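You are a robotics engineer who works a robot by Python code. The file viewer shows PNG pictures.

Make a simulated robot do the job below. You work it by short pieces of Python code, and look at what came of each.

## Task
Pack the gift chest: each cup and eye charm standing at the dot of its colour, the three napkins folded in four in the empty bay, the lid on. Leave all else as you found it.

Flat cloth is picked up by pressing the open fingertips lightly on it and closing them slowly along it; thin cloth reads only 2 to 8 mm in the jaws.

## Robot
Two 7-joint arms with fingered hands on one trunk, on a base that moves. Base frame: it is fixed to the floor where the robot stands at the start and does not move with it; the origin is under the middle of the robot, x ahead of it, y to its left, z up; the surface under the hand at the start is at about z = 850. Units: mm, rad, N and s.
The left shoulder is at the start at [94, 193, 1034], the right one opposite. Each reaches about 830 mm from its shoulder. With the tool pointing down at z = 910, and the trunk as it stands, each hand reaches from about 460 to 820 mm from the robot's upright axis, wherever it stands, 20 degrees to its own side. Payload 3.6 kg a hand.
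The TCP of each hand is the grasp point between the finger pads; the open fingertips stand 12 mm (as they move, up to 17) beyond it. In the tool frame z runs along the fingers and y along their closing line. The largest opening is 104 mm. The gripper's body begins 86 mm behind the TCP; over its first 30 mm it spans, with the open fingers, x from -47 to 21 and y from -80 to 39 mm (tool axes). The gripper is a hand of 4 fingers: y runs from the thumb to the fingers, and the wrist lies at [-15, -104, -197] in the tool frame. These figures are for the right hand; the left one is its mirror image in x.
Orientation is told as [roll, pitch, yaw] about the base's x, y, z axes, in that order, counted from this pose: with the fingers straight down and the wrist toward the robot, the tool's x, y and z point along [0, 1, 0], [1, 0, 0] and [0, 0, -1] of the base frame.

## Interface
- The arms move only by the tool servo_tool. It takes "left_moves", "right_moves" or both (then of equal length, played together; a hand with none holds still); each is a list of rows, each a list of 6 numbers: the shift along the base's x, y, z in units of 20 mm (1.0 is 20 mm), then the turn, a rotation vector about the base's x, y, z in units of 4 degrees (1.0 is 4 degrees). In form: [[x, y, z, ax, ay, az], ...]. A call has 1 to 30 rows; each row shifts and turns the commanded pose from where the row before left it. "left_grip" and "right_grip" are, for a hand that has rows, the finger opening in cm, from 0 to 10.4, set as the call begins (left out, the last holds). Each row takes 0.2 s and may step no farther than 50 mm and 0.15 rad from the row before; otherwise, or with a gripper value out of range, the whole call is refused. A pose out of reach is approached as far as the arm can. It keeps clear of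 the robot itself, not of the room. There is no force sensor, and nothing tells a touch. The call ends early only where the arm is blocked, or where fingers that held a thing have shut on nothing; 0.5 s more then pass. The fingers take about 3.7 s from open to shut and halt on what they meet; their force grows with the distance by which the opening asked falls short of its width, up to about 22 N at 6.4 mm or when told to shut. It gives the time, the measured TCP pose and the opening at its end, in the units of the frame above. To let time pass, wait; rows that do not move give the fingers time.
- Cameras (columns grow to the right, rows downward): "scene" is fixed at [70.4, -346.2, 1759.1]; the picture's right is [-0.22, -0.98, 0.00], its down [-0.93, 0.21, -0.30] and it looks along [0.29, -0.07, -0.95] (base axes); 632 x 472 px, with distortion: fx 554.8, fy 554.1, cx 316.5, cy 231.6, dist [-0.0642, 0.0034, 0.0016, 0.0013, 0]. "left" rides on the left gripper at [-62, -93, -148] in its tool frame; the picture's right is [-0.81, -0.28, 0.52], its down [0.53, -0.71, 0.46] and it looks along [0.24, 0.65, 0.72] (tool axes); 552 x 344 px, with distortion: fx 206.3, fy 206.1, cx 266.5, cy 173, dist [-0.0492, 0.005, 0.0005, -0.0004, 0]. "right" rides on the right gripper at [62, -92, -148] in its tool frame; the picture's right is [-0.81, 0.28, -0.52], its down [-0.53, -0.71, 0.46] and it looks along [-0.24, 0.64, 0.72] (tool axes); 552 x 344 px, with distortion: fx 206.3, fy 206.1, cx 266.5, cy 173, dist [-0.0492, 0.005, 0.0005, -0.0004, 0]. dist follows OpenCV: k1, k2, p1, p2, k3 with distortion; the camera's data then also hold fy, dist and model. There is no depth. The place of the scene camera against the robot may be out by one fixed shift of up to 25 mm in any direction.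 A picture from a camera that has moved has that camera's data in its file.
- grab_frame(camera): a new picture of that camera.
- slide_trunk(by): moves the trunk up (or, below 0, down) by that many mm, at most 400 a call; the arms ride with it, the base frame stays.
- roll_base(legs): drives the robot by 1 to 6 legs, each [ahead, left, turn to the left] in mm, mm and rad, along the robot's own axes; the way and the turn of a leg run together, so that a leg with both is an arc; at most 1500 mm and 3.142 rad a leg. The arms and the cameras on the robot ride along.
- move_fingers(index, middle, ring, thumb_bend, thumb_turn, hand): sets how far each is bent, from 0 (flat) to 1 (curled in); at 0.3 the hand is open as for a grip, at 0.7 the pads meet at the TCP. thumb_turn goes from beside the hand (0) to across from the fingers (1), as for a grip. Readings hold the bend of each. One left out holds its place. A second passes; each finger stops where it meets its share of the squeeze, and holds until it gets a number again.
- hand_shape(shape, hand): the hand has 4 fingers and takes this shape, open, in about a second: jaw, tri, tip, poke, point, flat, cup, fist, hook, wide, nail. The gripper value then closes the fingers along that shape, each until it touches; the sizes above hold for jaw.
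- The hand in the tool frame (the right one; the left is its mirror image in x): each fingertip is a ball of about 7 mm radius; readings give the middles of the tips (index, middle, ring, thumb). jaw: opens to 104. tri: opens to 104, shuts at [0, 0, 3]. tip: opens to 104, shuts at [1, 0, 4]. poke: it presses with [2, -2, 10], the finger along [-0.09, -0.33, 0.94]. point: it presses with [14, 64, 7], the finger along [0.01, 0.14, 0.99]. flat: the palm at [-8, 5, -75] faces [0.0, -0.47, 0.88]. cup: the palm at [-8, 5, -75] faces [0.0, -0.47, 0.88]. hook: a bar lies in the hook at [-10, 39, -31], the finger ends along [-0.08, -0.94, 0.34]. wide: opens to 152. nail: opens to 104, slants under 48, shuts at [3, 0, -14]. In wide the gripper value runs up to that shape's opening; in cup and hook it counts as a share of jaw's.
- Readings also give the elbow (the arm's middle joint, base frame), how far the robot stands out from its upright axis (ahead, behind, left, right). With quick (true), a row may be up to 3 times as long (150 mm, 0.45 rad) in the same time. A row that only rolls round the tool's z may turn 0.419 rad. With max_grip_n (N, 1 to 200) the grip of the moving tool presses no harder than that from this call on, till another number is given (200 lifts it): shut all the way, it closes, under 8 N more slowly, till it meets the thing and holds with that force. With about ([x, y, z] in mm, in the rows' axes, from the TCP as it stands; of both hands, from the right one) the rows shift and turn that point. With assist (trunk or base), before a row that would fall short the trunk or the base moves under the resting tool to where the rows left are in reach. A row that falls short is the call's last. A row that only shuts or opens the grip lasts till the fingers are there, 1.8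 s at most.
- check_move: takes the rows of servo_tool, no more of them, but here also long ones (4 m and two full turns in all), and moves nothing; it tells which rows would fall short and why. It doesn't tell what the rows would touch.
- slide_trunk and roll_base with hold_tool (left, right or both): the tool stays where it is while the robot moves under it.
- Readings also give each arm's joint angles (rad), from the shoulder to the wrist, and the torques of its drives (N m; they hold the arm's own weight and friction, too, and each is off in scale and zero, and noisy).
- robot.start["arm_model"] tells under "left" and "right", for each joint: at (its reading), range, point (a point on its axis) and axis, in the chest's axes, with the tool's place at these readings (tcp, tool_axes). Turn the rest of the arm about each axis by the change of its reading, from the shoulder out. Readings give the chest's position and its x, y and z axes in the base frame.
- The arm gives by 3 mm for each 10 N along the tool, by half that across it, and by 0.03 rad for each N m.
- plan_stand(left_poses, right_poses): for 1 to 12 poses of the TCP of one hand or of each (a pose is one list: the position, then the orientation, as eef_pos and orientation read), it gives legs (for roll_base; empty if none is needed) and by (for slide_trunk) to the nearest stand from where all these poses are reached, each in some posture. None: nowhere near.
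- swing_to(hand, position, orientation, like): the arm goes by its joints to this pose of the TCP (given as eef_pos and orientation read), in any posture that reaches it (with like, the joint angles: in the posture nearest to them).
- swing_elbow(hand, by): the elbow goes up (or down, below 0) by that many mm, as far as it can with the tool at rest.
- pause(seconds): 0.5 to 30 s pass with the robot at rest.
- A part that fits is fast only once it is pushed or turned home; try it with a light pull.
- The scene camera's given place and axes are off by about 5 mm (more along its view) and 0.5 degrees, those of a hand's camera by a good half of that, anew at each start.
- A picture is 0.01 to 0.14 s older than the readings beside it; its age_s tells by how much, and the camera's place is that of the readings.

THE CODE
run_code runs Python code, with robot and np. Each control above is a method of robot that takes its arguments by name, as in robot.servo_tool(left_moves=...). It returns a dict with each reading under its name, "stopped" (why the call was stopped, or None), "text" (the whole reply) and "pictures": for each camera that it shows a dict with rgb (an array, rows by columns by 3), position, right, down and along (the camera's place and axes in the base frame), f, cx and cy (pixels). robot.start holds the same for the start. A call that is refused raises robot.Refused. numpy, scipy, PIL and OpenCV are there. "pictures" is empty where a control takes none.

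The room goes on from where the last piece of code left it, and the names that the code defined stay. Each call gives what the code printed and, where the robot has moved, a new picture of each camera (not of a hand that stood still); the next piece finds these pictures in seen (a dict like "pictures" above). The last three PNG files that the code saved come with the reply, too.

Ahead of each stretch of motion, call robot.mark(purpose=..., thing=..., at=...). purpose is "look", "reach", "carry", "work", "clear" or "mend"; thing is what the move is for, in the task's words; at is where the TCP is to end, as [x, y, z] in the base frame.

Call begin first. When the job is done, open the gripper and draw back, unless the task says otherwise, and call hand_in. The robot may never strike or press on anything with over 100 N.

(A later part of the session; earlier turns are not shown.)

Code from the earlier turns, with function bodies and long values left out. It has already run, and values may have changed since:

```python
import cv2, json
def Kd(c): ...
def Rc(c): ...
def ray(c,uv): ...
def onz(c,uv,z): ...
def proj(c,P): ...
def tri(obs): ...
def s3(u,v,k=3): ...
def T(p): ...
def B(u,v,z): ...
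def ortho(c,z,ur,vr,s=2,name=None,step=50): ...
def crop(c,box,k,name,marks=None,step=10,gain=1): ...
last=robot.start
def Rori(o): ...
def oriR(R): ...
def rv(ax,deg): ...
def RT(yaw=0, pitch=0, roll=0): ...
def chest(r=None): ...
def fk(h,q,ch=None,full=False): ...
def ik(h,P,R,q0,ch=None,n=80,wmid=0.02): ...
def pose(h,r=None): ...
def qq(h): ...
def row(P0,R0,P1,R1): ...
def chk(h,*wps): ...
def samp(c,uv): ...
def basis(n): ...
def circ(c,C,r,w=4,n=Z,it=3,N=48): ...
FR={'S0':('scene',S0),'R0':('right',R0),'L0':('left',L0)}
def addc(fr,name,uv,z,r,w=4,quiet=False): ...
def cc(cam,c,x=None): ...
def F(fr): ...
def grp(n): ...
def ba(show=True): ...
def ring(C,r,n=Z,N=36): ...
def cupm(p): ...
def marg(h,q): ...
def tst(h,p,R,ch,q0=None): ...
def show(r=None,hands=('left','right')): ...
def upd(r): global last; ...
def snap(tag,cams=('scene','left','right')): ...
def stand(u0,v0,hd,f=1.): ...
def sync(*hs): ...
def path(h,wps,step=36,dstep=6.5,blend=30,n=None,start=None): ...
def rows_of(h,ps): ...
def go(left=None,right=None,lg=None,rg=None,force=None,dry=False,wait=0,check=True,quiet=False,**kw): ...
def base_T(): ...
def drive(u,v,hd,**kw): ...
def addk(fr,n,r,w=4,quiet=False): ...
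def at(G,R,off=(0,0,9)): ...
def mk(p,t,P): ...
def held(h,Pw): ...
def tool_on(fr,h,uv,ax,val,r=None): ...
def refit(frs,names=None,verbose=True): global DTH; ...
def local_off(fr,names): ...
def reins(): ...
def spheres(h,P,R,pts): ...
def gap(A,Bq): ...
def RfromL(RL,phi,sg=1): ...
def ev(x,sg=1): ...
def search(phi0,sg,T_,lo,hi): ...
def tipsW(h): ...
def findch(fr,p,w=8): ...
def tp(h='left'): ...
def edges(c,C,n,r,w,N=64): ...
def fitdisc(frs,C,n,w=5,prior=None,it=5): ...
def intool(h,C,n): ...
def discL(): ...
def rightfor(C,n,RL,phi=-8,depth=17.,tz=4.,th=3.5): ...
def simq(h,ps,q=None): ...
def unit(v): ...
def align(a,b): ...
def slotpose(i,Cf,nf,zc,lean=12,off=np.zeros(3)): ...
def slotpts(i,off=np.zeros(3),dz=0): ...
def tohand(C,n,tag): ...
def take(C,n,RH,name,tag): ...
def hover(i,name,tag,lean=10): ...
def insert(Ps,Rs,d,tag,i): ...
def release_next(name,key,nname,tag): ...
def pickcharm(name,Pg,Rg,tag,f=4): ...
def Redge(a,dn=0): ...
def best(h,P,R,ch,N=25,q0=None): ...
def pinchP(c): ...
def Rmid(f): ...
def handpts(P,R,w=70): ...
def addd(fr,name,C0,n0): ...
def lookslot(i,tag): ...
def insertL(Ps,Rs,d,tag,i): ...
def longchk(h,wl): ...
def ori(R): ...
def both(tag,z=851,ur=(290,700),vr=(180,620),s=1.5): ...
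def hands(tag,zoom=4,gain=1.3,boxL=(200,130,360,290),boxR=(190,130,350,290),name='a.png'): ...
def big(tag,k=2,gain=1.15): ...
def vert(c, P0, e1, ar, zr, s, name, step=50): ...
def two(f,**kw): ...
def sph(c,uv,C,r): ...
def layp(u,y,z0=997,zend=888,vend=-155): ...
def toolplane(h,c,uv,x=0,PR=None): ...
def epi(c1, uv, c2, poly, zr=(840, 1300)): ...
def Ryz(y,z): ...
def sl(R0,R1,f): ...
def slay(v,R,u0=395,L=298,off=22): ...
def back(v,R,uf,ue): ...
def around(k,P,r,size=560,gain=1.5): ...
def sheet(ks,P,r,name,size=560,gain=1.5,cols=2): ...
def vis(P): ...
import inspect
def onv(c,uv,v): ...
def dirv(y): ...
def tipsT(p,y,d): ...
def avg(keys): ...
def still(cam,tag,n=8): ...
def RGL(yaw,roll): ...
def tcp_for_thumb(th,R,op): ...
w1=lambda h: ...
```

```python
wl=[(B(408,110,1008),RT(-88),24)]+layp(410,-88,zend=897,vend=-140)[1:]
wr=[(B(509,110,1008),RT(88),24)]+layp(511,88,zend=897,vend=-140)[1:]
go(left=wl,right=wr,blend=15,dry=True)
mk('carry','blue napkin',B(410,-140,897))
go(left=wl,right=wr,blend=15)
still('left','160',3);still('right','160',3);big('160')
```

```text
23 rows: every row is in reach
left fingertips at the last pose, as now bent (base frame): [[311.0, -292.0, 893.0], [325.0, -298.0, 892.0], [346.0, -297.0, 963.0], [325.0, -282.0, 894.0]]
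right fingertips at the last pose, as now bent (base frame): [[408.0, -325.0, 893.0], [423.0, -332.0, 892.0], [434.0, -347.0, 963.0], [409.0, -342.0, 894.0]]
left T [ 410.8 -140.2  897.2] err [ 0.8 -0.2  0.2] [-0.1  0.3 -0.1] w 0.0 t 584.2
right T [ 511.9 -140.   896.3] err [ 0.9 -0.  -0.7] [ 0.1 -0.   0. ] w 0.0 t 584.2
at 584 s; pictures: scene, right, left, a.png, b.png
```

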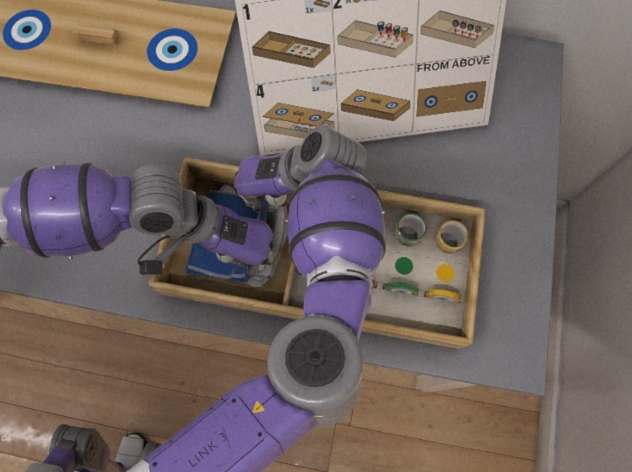

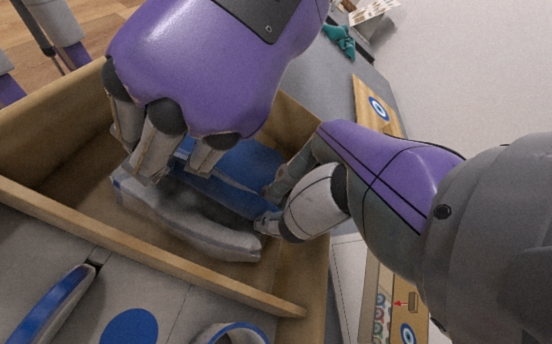

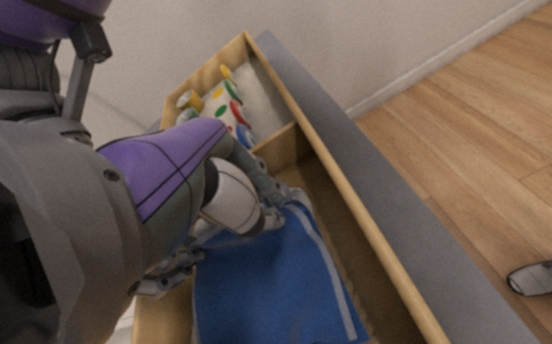

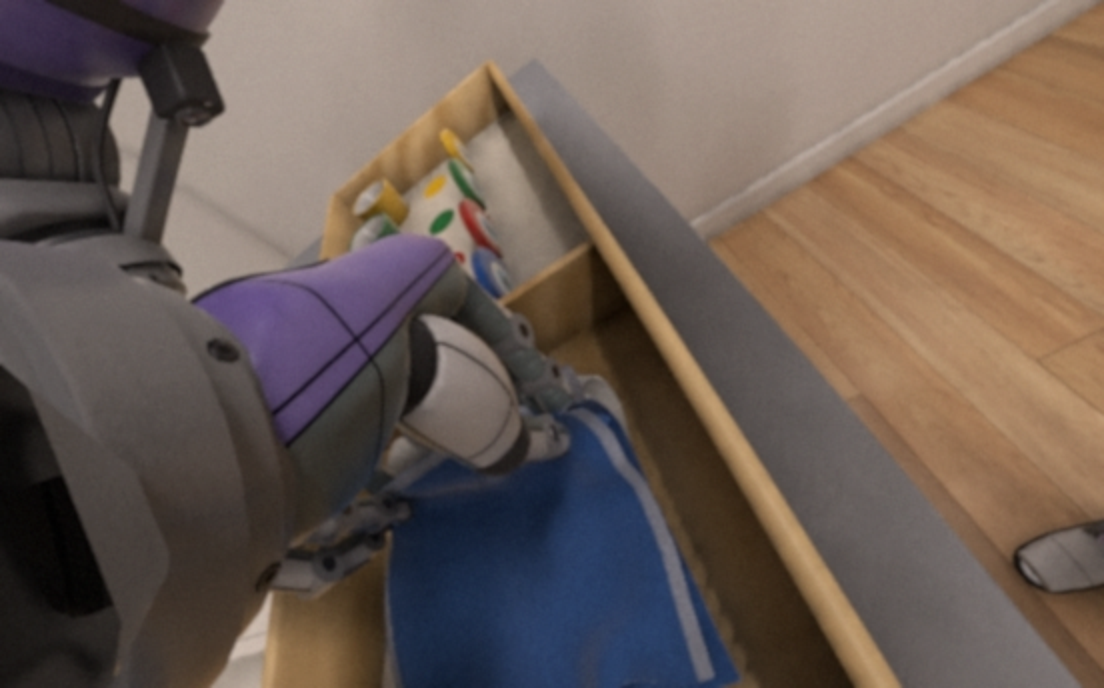

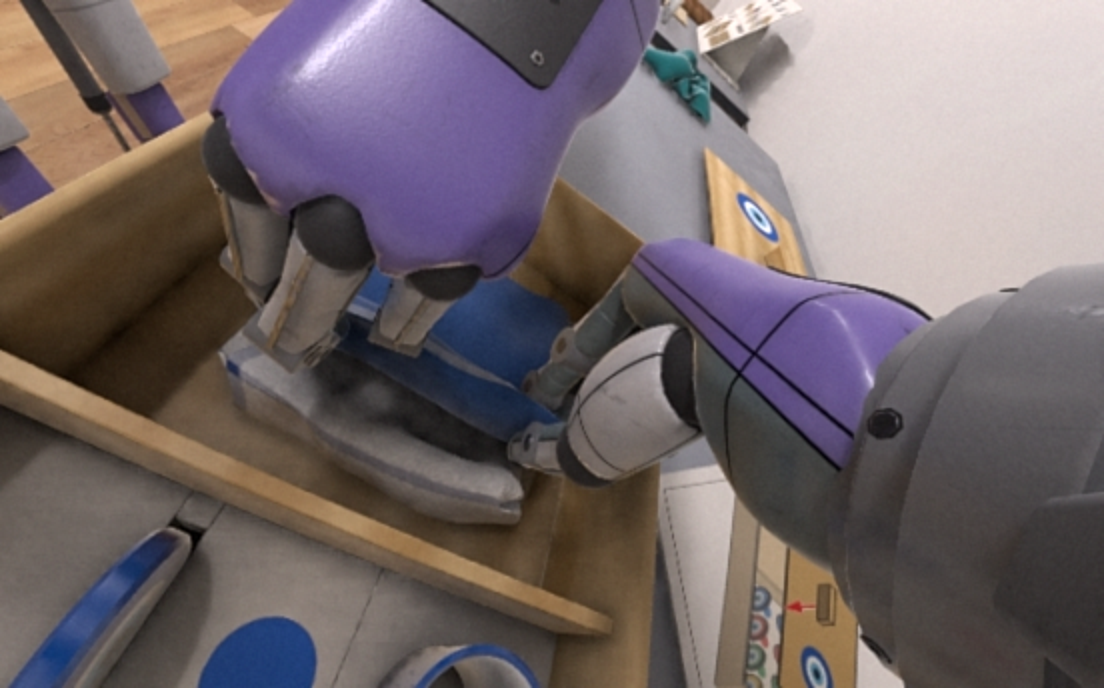

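```python
mk('clear','blue napkin',B(410,-154,960))
go(left=[(B(410,-153,897),RT(-88),4)],right=[(B(511,-153,897),RT(88),4)],lg=24,rg=24,quiet=True)
still('left','161',2);still('right','161',2)
go(left=[(B(410,-154,965),RT(-88),18)],right=[(B(511,-154,965),RT(88),18)])
still('left','162',3);still('right','162',3);big('162')
```

```text
left T [ 410.9 -154.1  965.3] err [ 0.9 -0.1  0.3] [-0.1  0.2 -0.1] w 26.2 t 587.1
right T [ 511.6 -154.5  964.6] err [ 0.6 -0.5 -0.4] [ 0.1 -0.   0. ] w 23.0 t 587.1
at 587 s; pictures: scene, right, left, a.png, b.png
```

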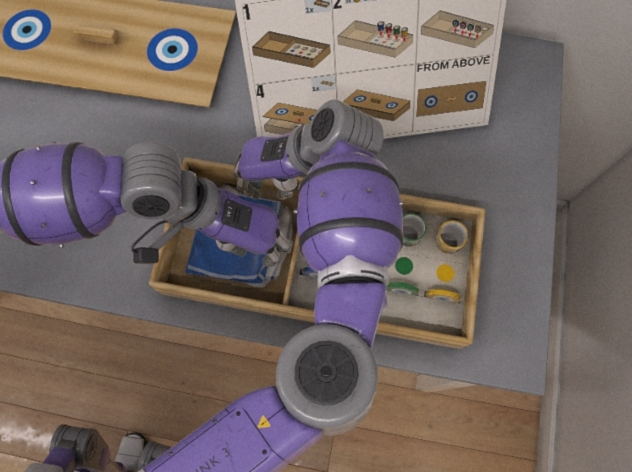

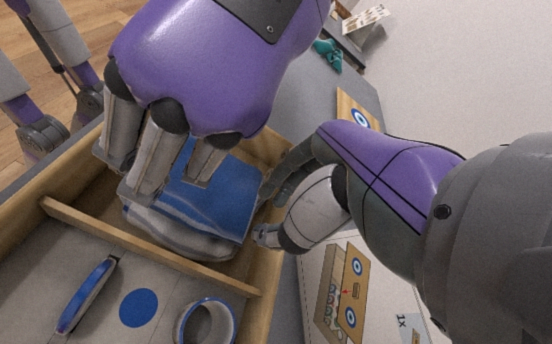

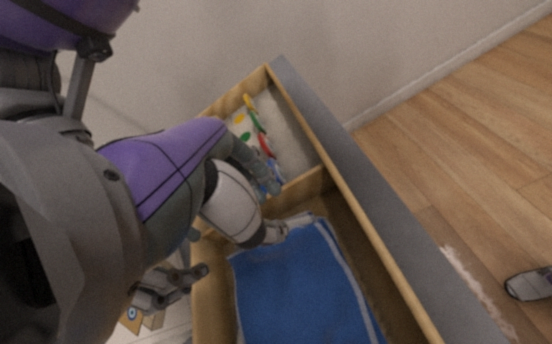

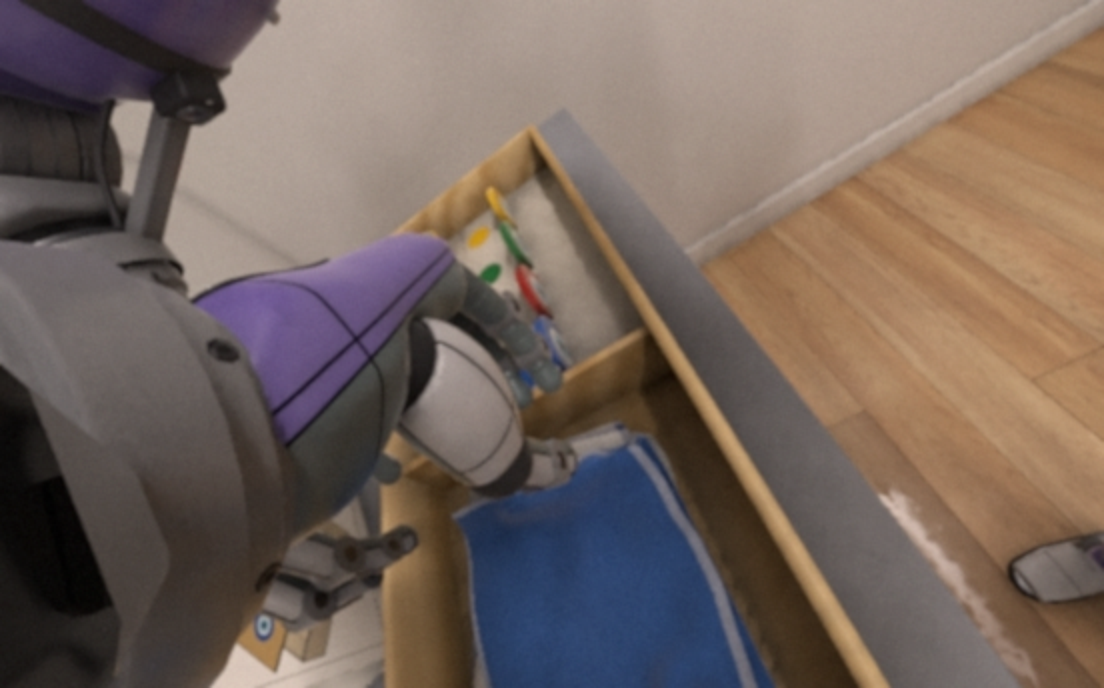

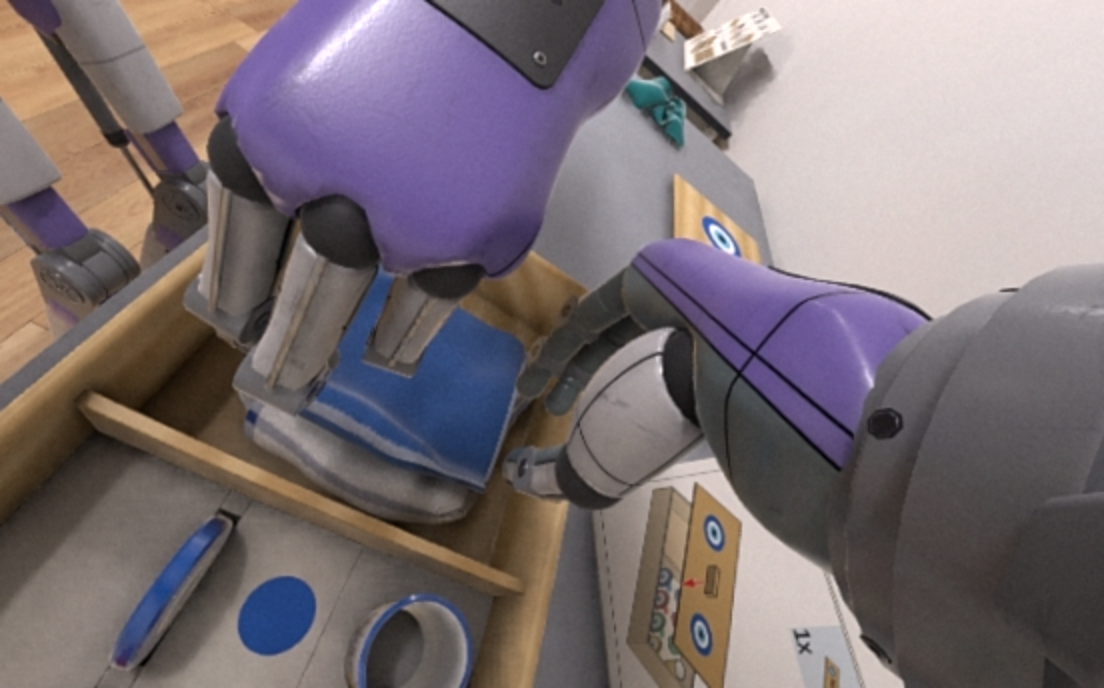

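```python
cl,cr=F('L162'),F('R162')
p,e=tri([(cl,(227,258)),(cr,(243,246))]);print('blue fold far end',T(p),e)
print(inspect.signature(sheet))
best=[]
P=B(660,730,860)
for k in FR:
    if k[0]=='S': continue
    try: c=F(k)
    except Exception: continue
    d=P-np.array(c['position'],float);q=proj(c,P)
    if d@np.array(c['along'])>0 and 20<q[0]<532 and 15<q[1]<330 and d@np.array(c['along'])/np.linalg.norm(d)>.45:
        best.append((round(float(np.linalg.norm(d))),k,q.round().tolist(),round(float(np.degrees(np.arcsin(-d[2]/np.linalg.norm(d)))))))
print(sorted(best)[:25])
print(last['stands out'],last['robot x, y, heading'],last['trunk travel left (down, up)'])
```

```text
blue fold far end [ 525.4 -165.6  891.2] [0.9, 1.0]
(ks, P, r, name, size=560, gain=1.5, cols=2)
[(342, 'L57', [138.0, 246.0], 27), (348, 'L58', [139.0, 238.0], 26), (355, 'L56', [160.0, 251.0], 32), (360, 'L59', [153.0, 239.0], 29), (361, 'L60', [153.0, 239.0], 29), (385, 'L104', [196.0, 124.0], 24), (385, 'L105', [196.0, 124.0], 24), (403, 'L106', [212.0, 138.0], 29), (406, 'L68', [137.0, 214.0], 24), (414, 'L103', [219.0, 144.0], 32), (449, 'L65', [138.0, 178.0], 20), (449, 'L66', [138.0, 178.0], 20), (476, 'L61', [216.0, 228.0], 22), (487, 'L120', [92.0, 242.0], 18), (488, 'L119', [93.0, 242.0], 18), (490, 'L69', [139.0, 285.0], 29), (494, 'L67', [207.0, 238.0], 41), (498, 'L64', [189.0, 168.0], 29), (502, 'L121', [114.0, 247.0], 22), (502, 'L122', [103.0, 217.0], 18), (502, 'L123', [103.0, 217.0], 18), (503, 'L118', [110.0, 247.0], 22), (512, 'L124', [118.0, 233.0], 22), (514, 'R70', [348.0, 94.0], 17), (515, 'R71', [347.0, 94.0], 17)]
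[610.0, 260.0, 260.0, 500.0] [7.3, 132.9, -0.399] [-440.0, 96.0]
at 587 s; pictures: none, as the robot has not moved
```

```python
sheet(['L56','L67','L103','L69'],B(660,730,865),170,'a.png',size=600,gain=1.4)
sheet(['L150','R141','R157','L144'],B(660,730,865),170,'b.png',size=600,gain=1.3)
ortho(F('L67'),865,(490,840),(590,880),3,'c.png')
```

```text
at 587 s; pictures: a.png, b.png, c.png
```

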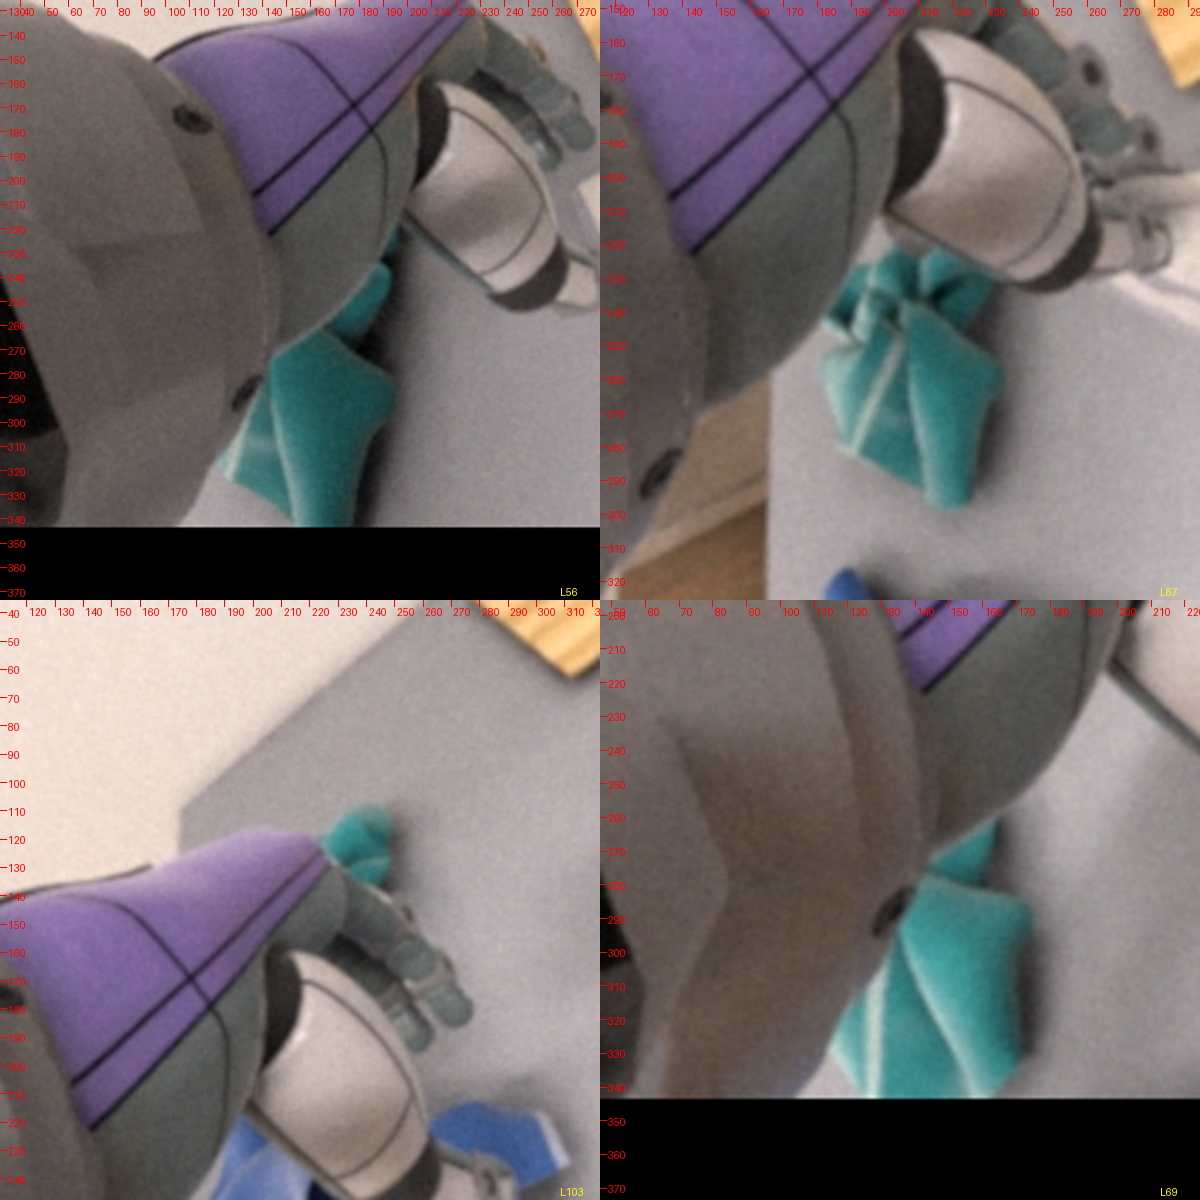

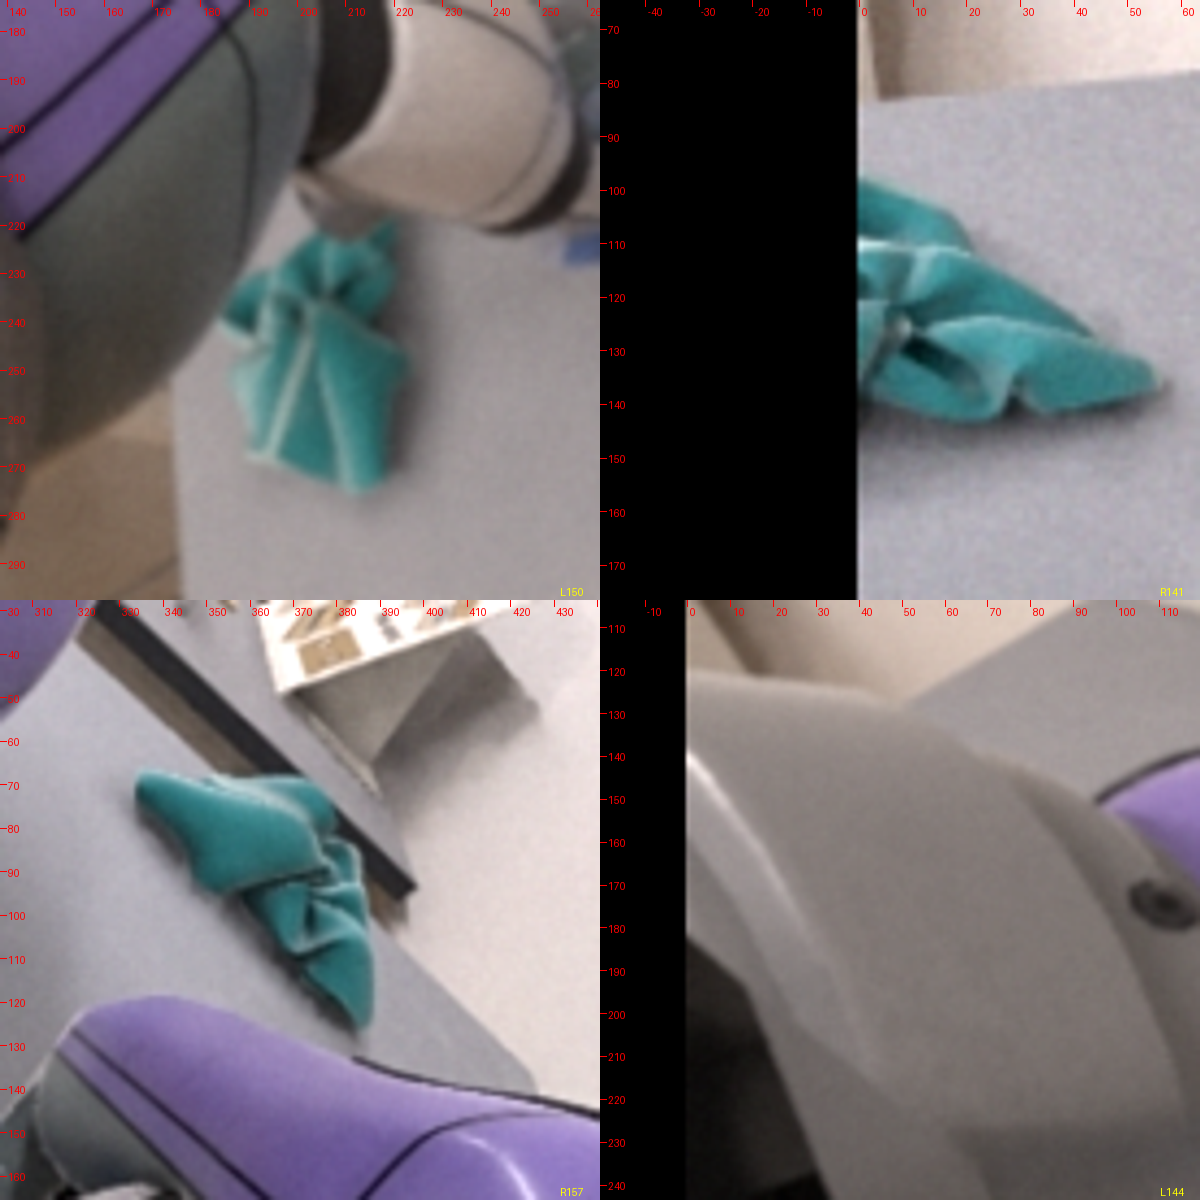

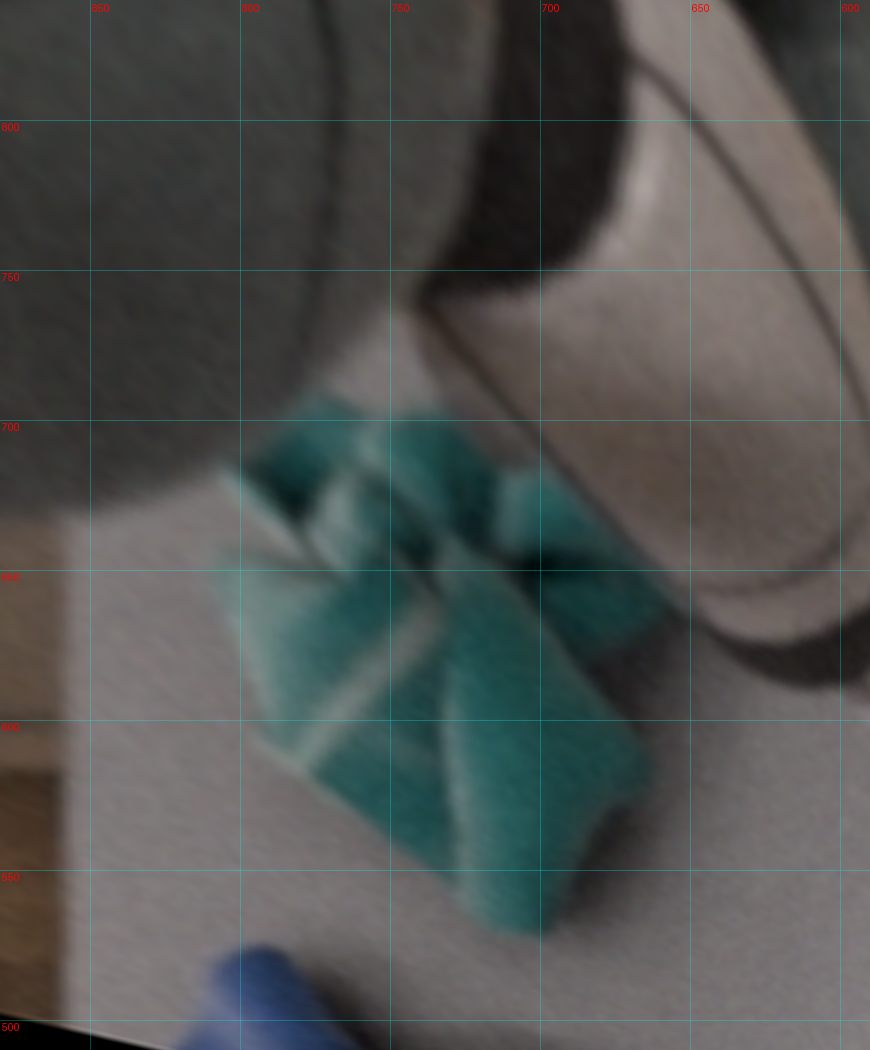

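```python
ch=chest(last)
for P in [(480,680,1000),(545,705,862),(590,670,862),(590,780,862),(650,660,865),(760,665,865)]:
    print(P,[(y,p,tst('left',B(*P),RT(y,p),ch)) for y,p in [(0,0),(45,0),(30,25),(30,45)]])
wl=[(B(420,0,1010),RT(-65)),(B(440,400,1020),RT(0)),(B(470,660,1000),RT(45))]
wr=[(B(500,-130,1020),RT(70,8)),(B(430,60,1080),RT(30,25))]
go(left=wl,right=wr,dry=True,step=44)
```

```text
(480, 680, 1000) [(0, 0, 'ok 0.99/j6 q4=1.22 ez1179'), (45, 0, 'ok 0.76/j6 q4=1.45 ez1176'), (30, 25, 'ok 0.75/j4 q4=1.76 ez1202'), (30, 45, 'ok 0.68/j4 q4=1.83 ez1197')]
(545, 705, 862) [(0, 0, 'X 31'), (45, 0, 'ok 0.77/j4 q4=0.81 ez1113'), (30, 25, 'ok 1.15/j4 q4=1.18 ez1093'), (30, 45, 'ok 1.06/j7 q4=1.17 ez1022')]
(590, 670, 862) [(0, 0, 'X 22'), (45, 0, 'ok 0.52/j4 q4=0.56 ez1115'), (30, 25, 'ok 1.04/j4 q4=1.08 ez1076'), (30, 45, 'ok 1.04/j4 q4=1.08 ez1007')]
(590, 780, 862) [(0, 0, 'X 106'), (45, 0, 'X 71'), (30, 25, 'X 11'), (30, 45, 'X 14')]
(650, 660, 865) [(0, 0, 'X 73'), (45, 0, 'X 43'), (30, 25, 'ok 0.63/j4 q4=0.66 ez1078'), (30, 45, 'ok 0.67/j4 q4=0.71 ez1017')]
(760, 665, 865) [(0, 0, 'X 191'), (45, 0, 'X 164'), (30, 25, 'X 96'), (30, 45, 'X 134')]
22 rows: every row is in reach
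left fingertips at the last pose, as now bent (base frame): [[716.0, 418.0, 996.0], [710.0, 435.0, 996.0], [679.0, 440.0, 1055.0], [676.0, 412.0, 997.0]]
right fingertips at the last pose, as now bent (base frame): [[437.0, -104.0, 1083.0], [439.0, -121.0, 1084.0], [393.0, -144.0, 1126.0], [403.0, -118.0, 1068.0]]
at 587 s; pictures: scene
```

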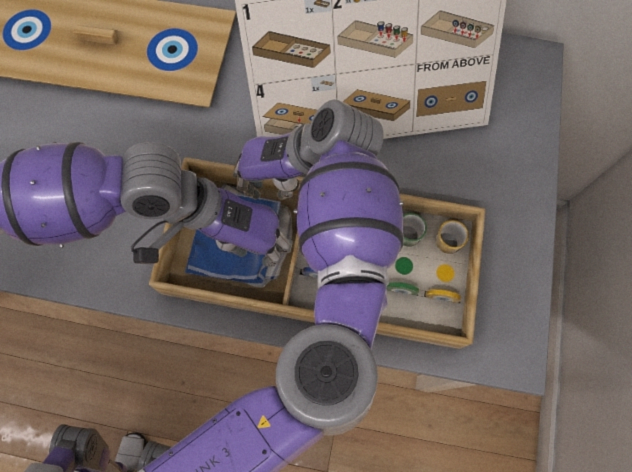

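```python
wl=[(B(420,0,1010),RT(-65)),(B(440,400,1020),RT(0)),(B(510,705,985),RT(45,5))]
mk('reach','teal napkin',B(510,705,985))
go(left=wl,right=wr,step=44,lg=44,rg=28,blend=60)
still('left','163',6);still('right','163',4);snap('163',('scene',))
sheet(['L163','R163'],B(660,730,865),170,'a.png',size=700,gain=1.4)
ortho(F('L163'),865,(490,840),(590,880),3,'c.png')
ortho(F('S163'),876,(330,590),(-230,30),3,'b.png')
```

```text
left T [511.7 705.1 985.5] err [1.7 0.1 0.5] [-0.2  0.1 -0.3] w 44.2 t 592.4
right T [ 430.9   59.6 1079.1] err [ 0.9 -0.4 -0.9] [-0.1  0.1  0.1] w 26.9 t 592.4
at 592 s; pictures: scene, right, left, a.png, c.png, b.png
```

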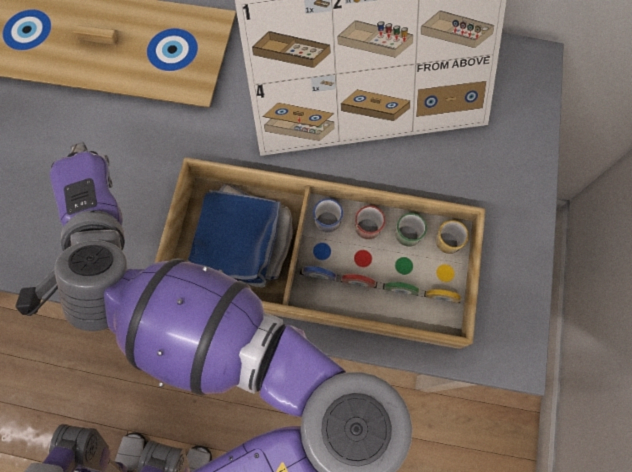

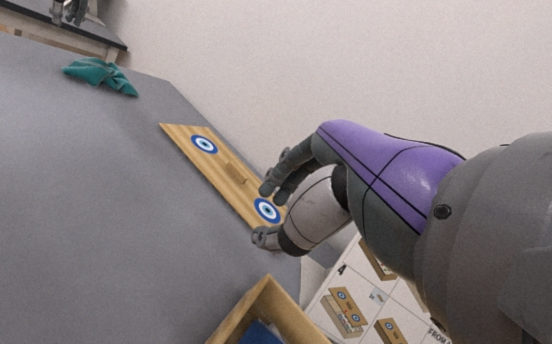

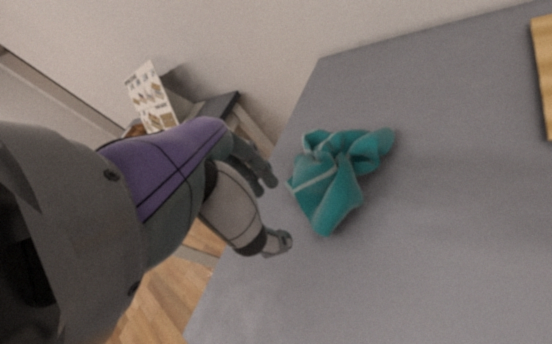

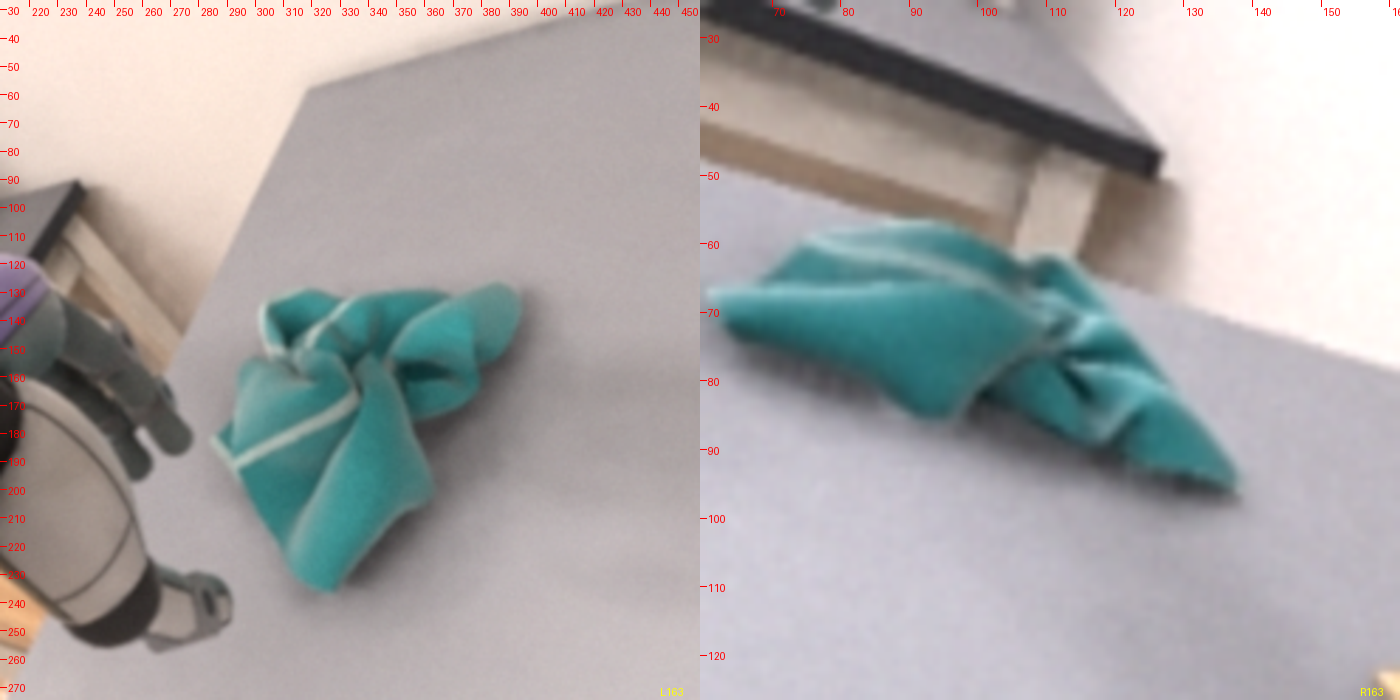

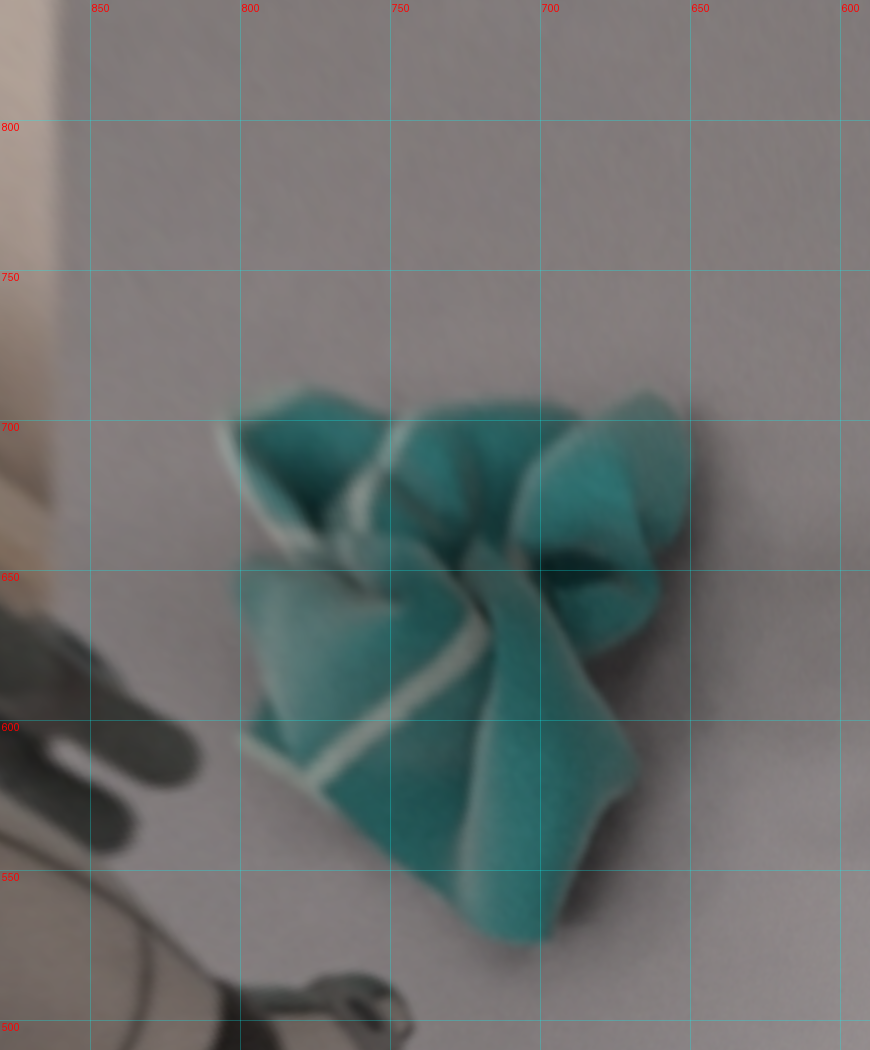

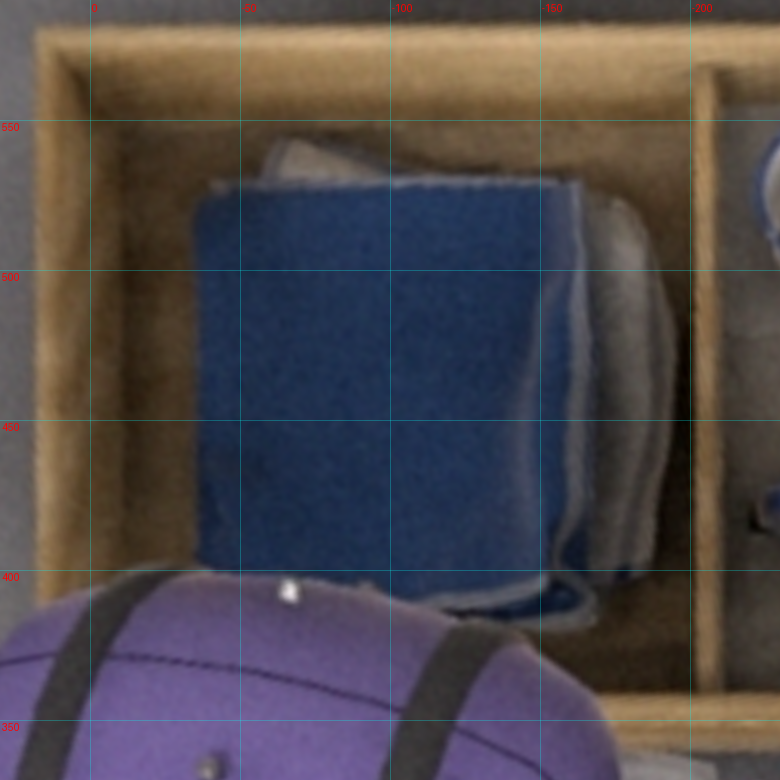

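```python
still('left','163',16)
im=FR['L163'][1]['rgb'].astype(float)
bl=cv2.GaussianBlur(im,(0,0),1.3);sh=np.clip(im+1.6*(im-bl),0,255).astype('u1')
c=dict(FR['L163'][1]);c['rgb']=sh
crop(c,(275,115,405,245),8,'a.png',step=10,gain=1.6)
sheet(['L87','L92','L107','L112'],B(620,750,865),110,'b.png',size=600,gain=1.4)
```

```text
at 592 s; pictures: a.png, b.png
```

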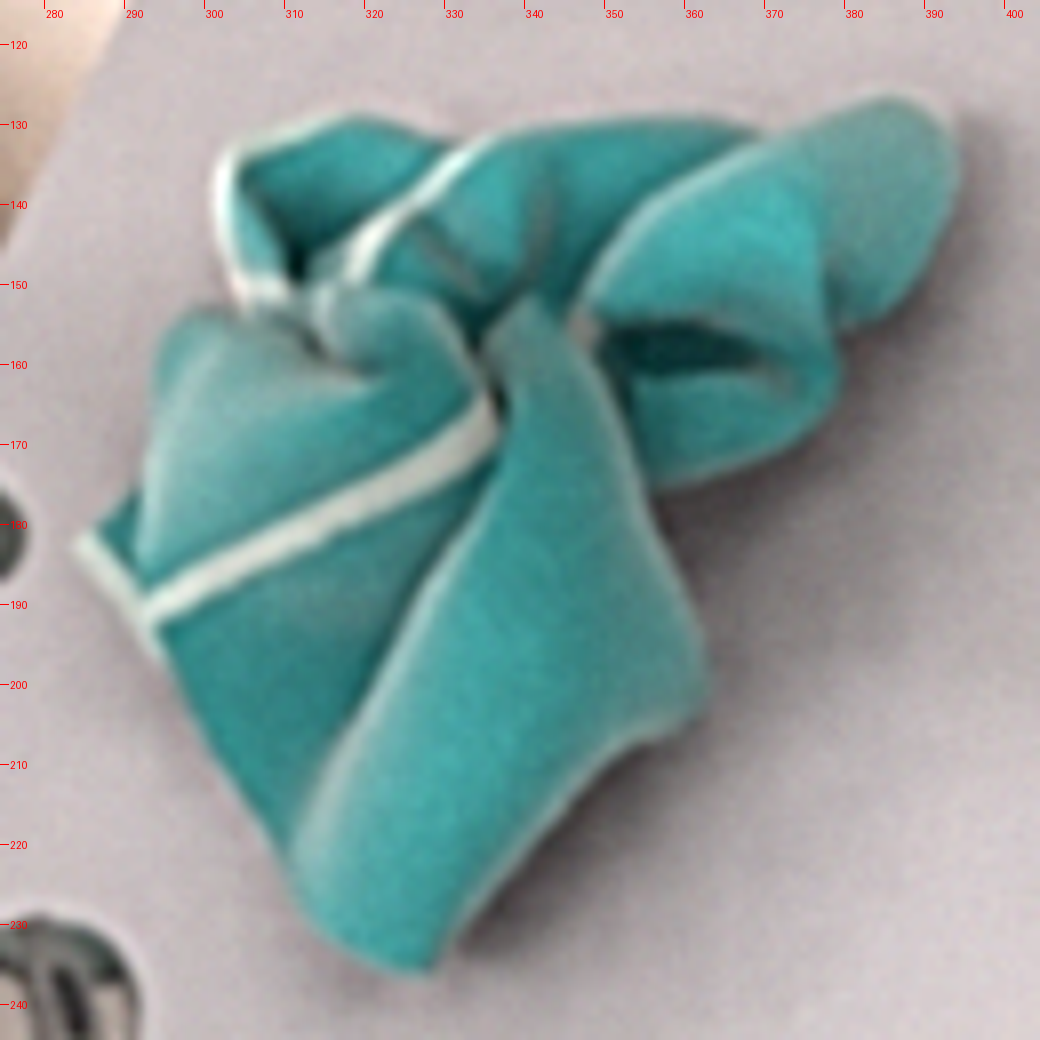

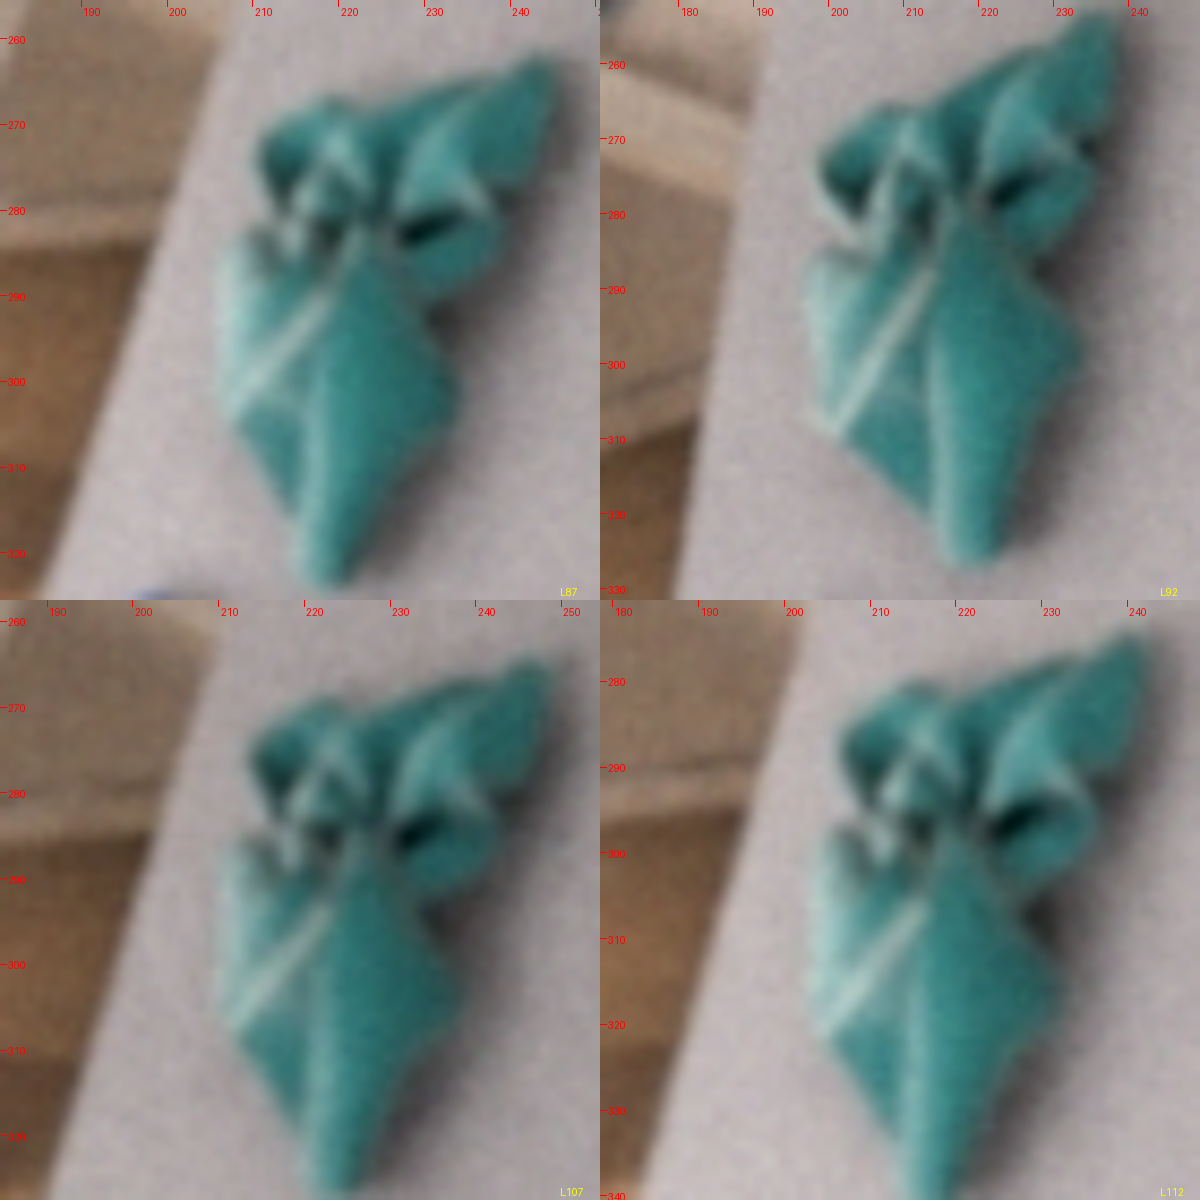

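```python
cl,cr=F('L163'),F('R163')
p,e=tri([(cl,(326,236)),(cr,(62.5,70)),(F('R157'),(333,70)),(F('L67'),(219,298))]);print('tip',T(p),e)
p,e=tri([(cl,(361,200)),(cr,(94,85)),(F('R157'),(352,94)),(F('L67'),(235,259))]);print('right lobe',T(p),e)
p,e=tri([(cl,(293,191)),(cr,(75,60)),(F('L67'),(190,282))]);print('stripe end',T(p),e)
p,e=tri([(cl,(284,182)),(F('L67'),(185,278)),(F('L150'),(188,268))]);print('corner',T(p),e)
ch=chest(last)
for y,p in [(90,0),(80,10),(70,0),(60,10)]: print(y,p,tst('left',B(548,712,864),RT(y,p),ch,qq('left')))
```

```text
tip [528.7 707.1 860.6] [4.0, 0.4, 1.8, 4.1]
right lobe [589.8 672.3 854.7] [1.0, 0.2, 1.0, 1.3]
stripe end [579.5 775.4 869.1] [1.1, 0.6, 1.5]
corner [602.1 814.9 850.3] [1.3, 1.6, 0.9]
90 0 X 13
80 10 ok 0.61/j4 q4=0.64 ez1113
70 0 ok 0.55/j4 q4=0.58 ez1124
60 10 ok 0.90/j4 q4=0.93 ez1114
at 592 s; pictures: none, as the robot has not moved
```

```python
Rg=RT(72,5)
mk('reach','teal napkin',B(548,712,864))
go(left=[(B(545,711,915),Rg,26),(B(548,712,864),Rg,14)],lg=56,blend=15)
still('left','164',2)
go(left=[(B(548,712,861.5),Rg,1)],lg=0,force=18,wait=8)
print(last['left_fingertips'])
mk('carry','teal napkin',B(540,700,930))
go(left=[(B(540,700,930),RT(65,6),18)])
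print(last['left_fingertips'])
still('left','165',2);still('right','165',2)
crop(FR['L165'][1],(200,80,440,300),4,'a.png',step=20,gain=1.4)
```

```text
left T [549.  711.3 864.5] err [ 1.  -0.7  0.5] [-0.2  0.4 -0. ] w 53.8 t 594.7
left T [549.2 712.5 863.9] err [1.2 0.5 2.4] [-0.4  0.2 -0. ] w 0.0 t 599.9
[[-7.9, 2.4, 4.7], [7.6, -0.3, 3.3], [25.3, -5.8, -65.8], [-1.3, -10.9, 4.4]]
left T [541.8 699.3 930.8] err [ 1.8 -0.7  0.8] [-0.2 -0.   0.2] w 0.0 t 601.5
[[-7.9, 2.4, 4.7], [7.6, -0.3, 3.3], [25.3, -5.8, -65.8], [-1.3, -10.9, 4.4]]
at 602 s; pictures: scene, left, a.png
```

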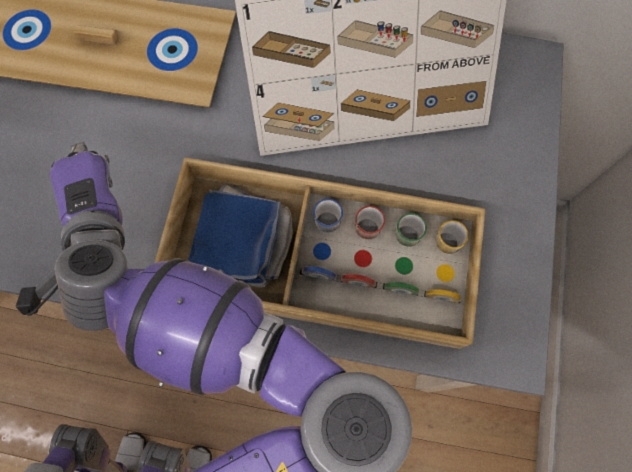

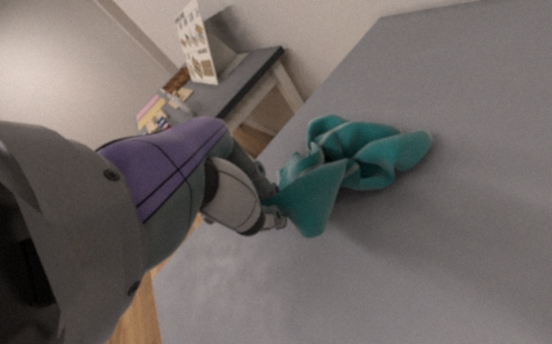

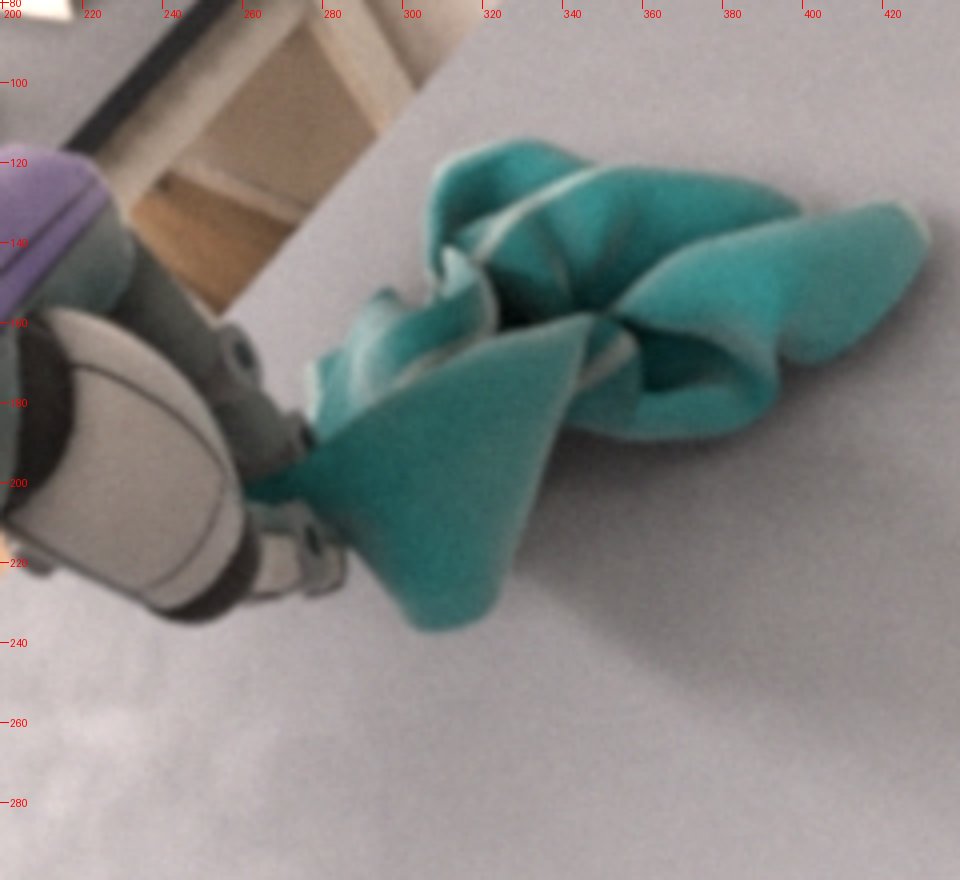

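```python
wl=[(B(540,660,1120),RT(55,12)),(B(530,520,1270),RT(40,22)),(B(520,270,1290),RT(20,25))]
go(left=wl,dry=True,step=32)
mk('carry','teal napkin',B(520,270,1290))
go(left=wl,step=32,blend=70,wait=5)
print(last['left_fingertips'])
still('left','166',5);still('right','166',5);snap('166',('scene',));big('166')
```

```text
22 rows: every row is in reach
left fingertips at the last pose, as now bent (base frame): [[589.0, 33.0, 1288.0], [588.0, 48.0, 1287.0], [555.0, 68.0, 1348.0], [578.0, 40.0, 1282.0]]
left T [ 521.6  269.9 1290.6] err [ 1.6 -0.1  0.6] [-0.1  0.2  0.1] w 0.0 t 607.3
[[-6.7, -0.4, 3.1], [7.7, -1.2, 3.4], [25.3, -5.8, -65.8], [-1.3, -12.0, 3.8]]
at 608 s; pictures: scene, left, a.png, b.png
```

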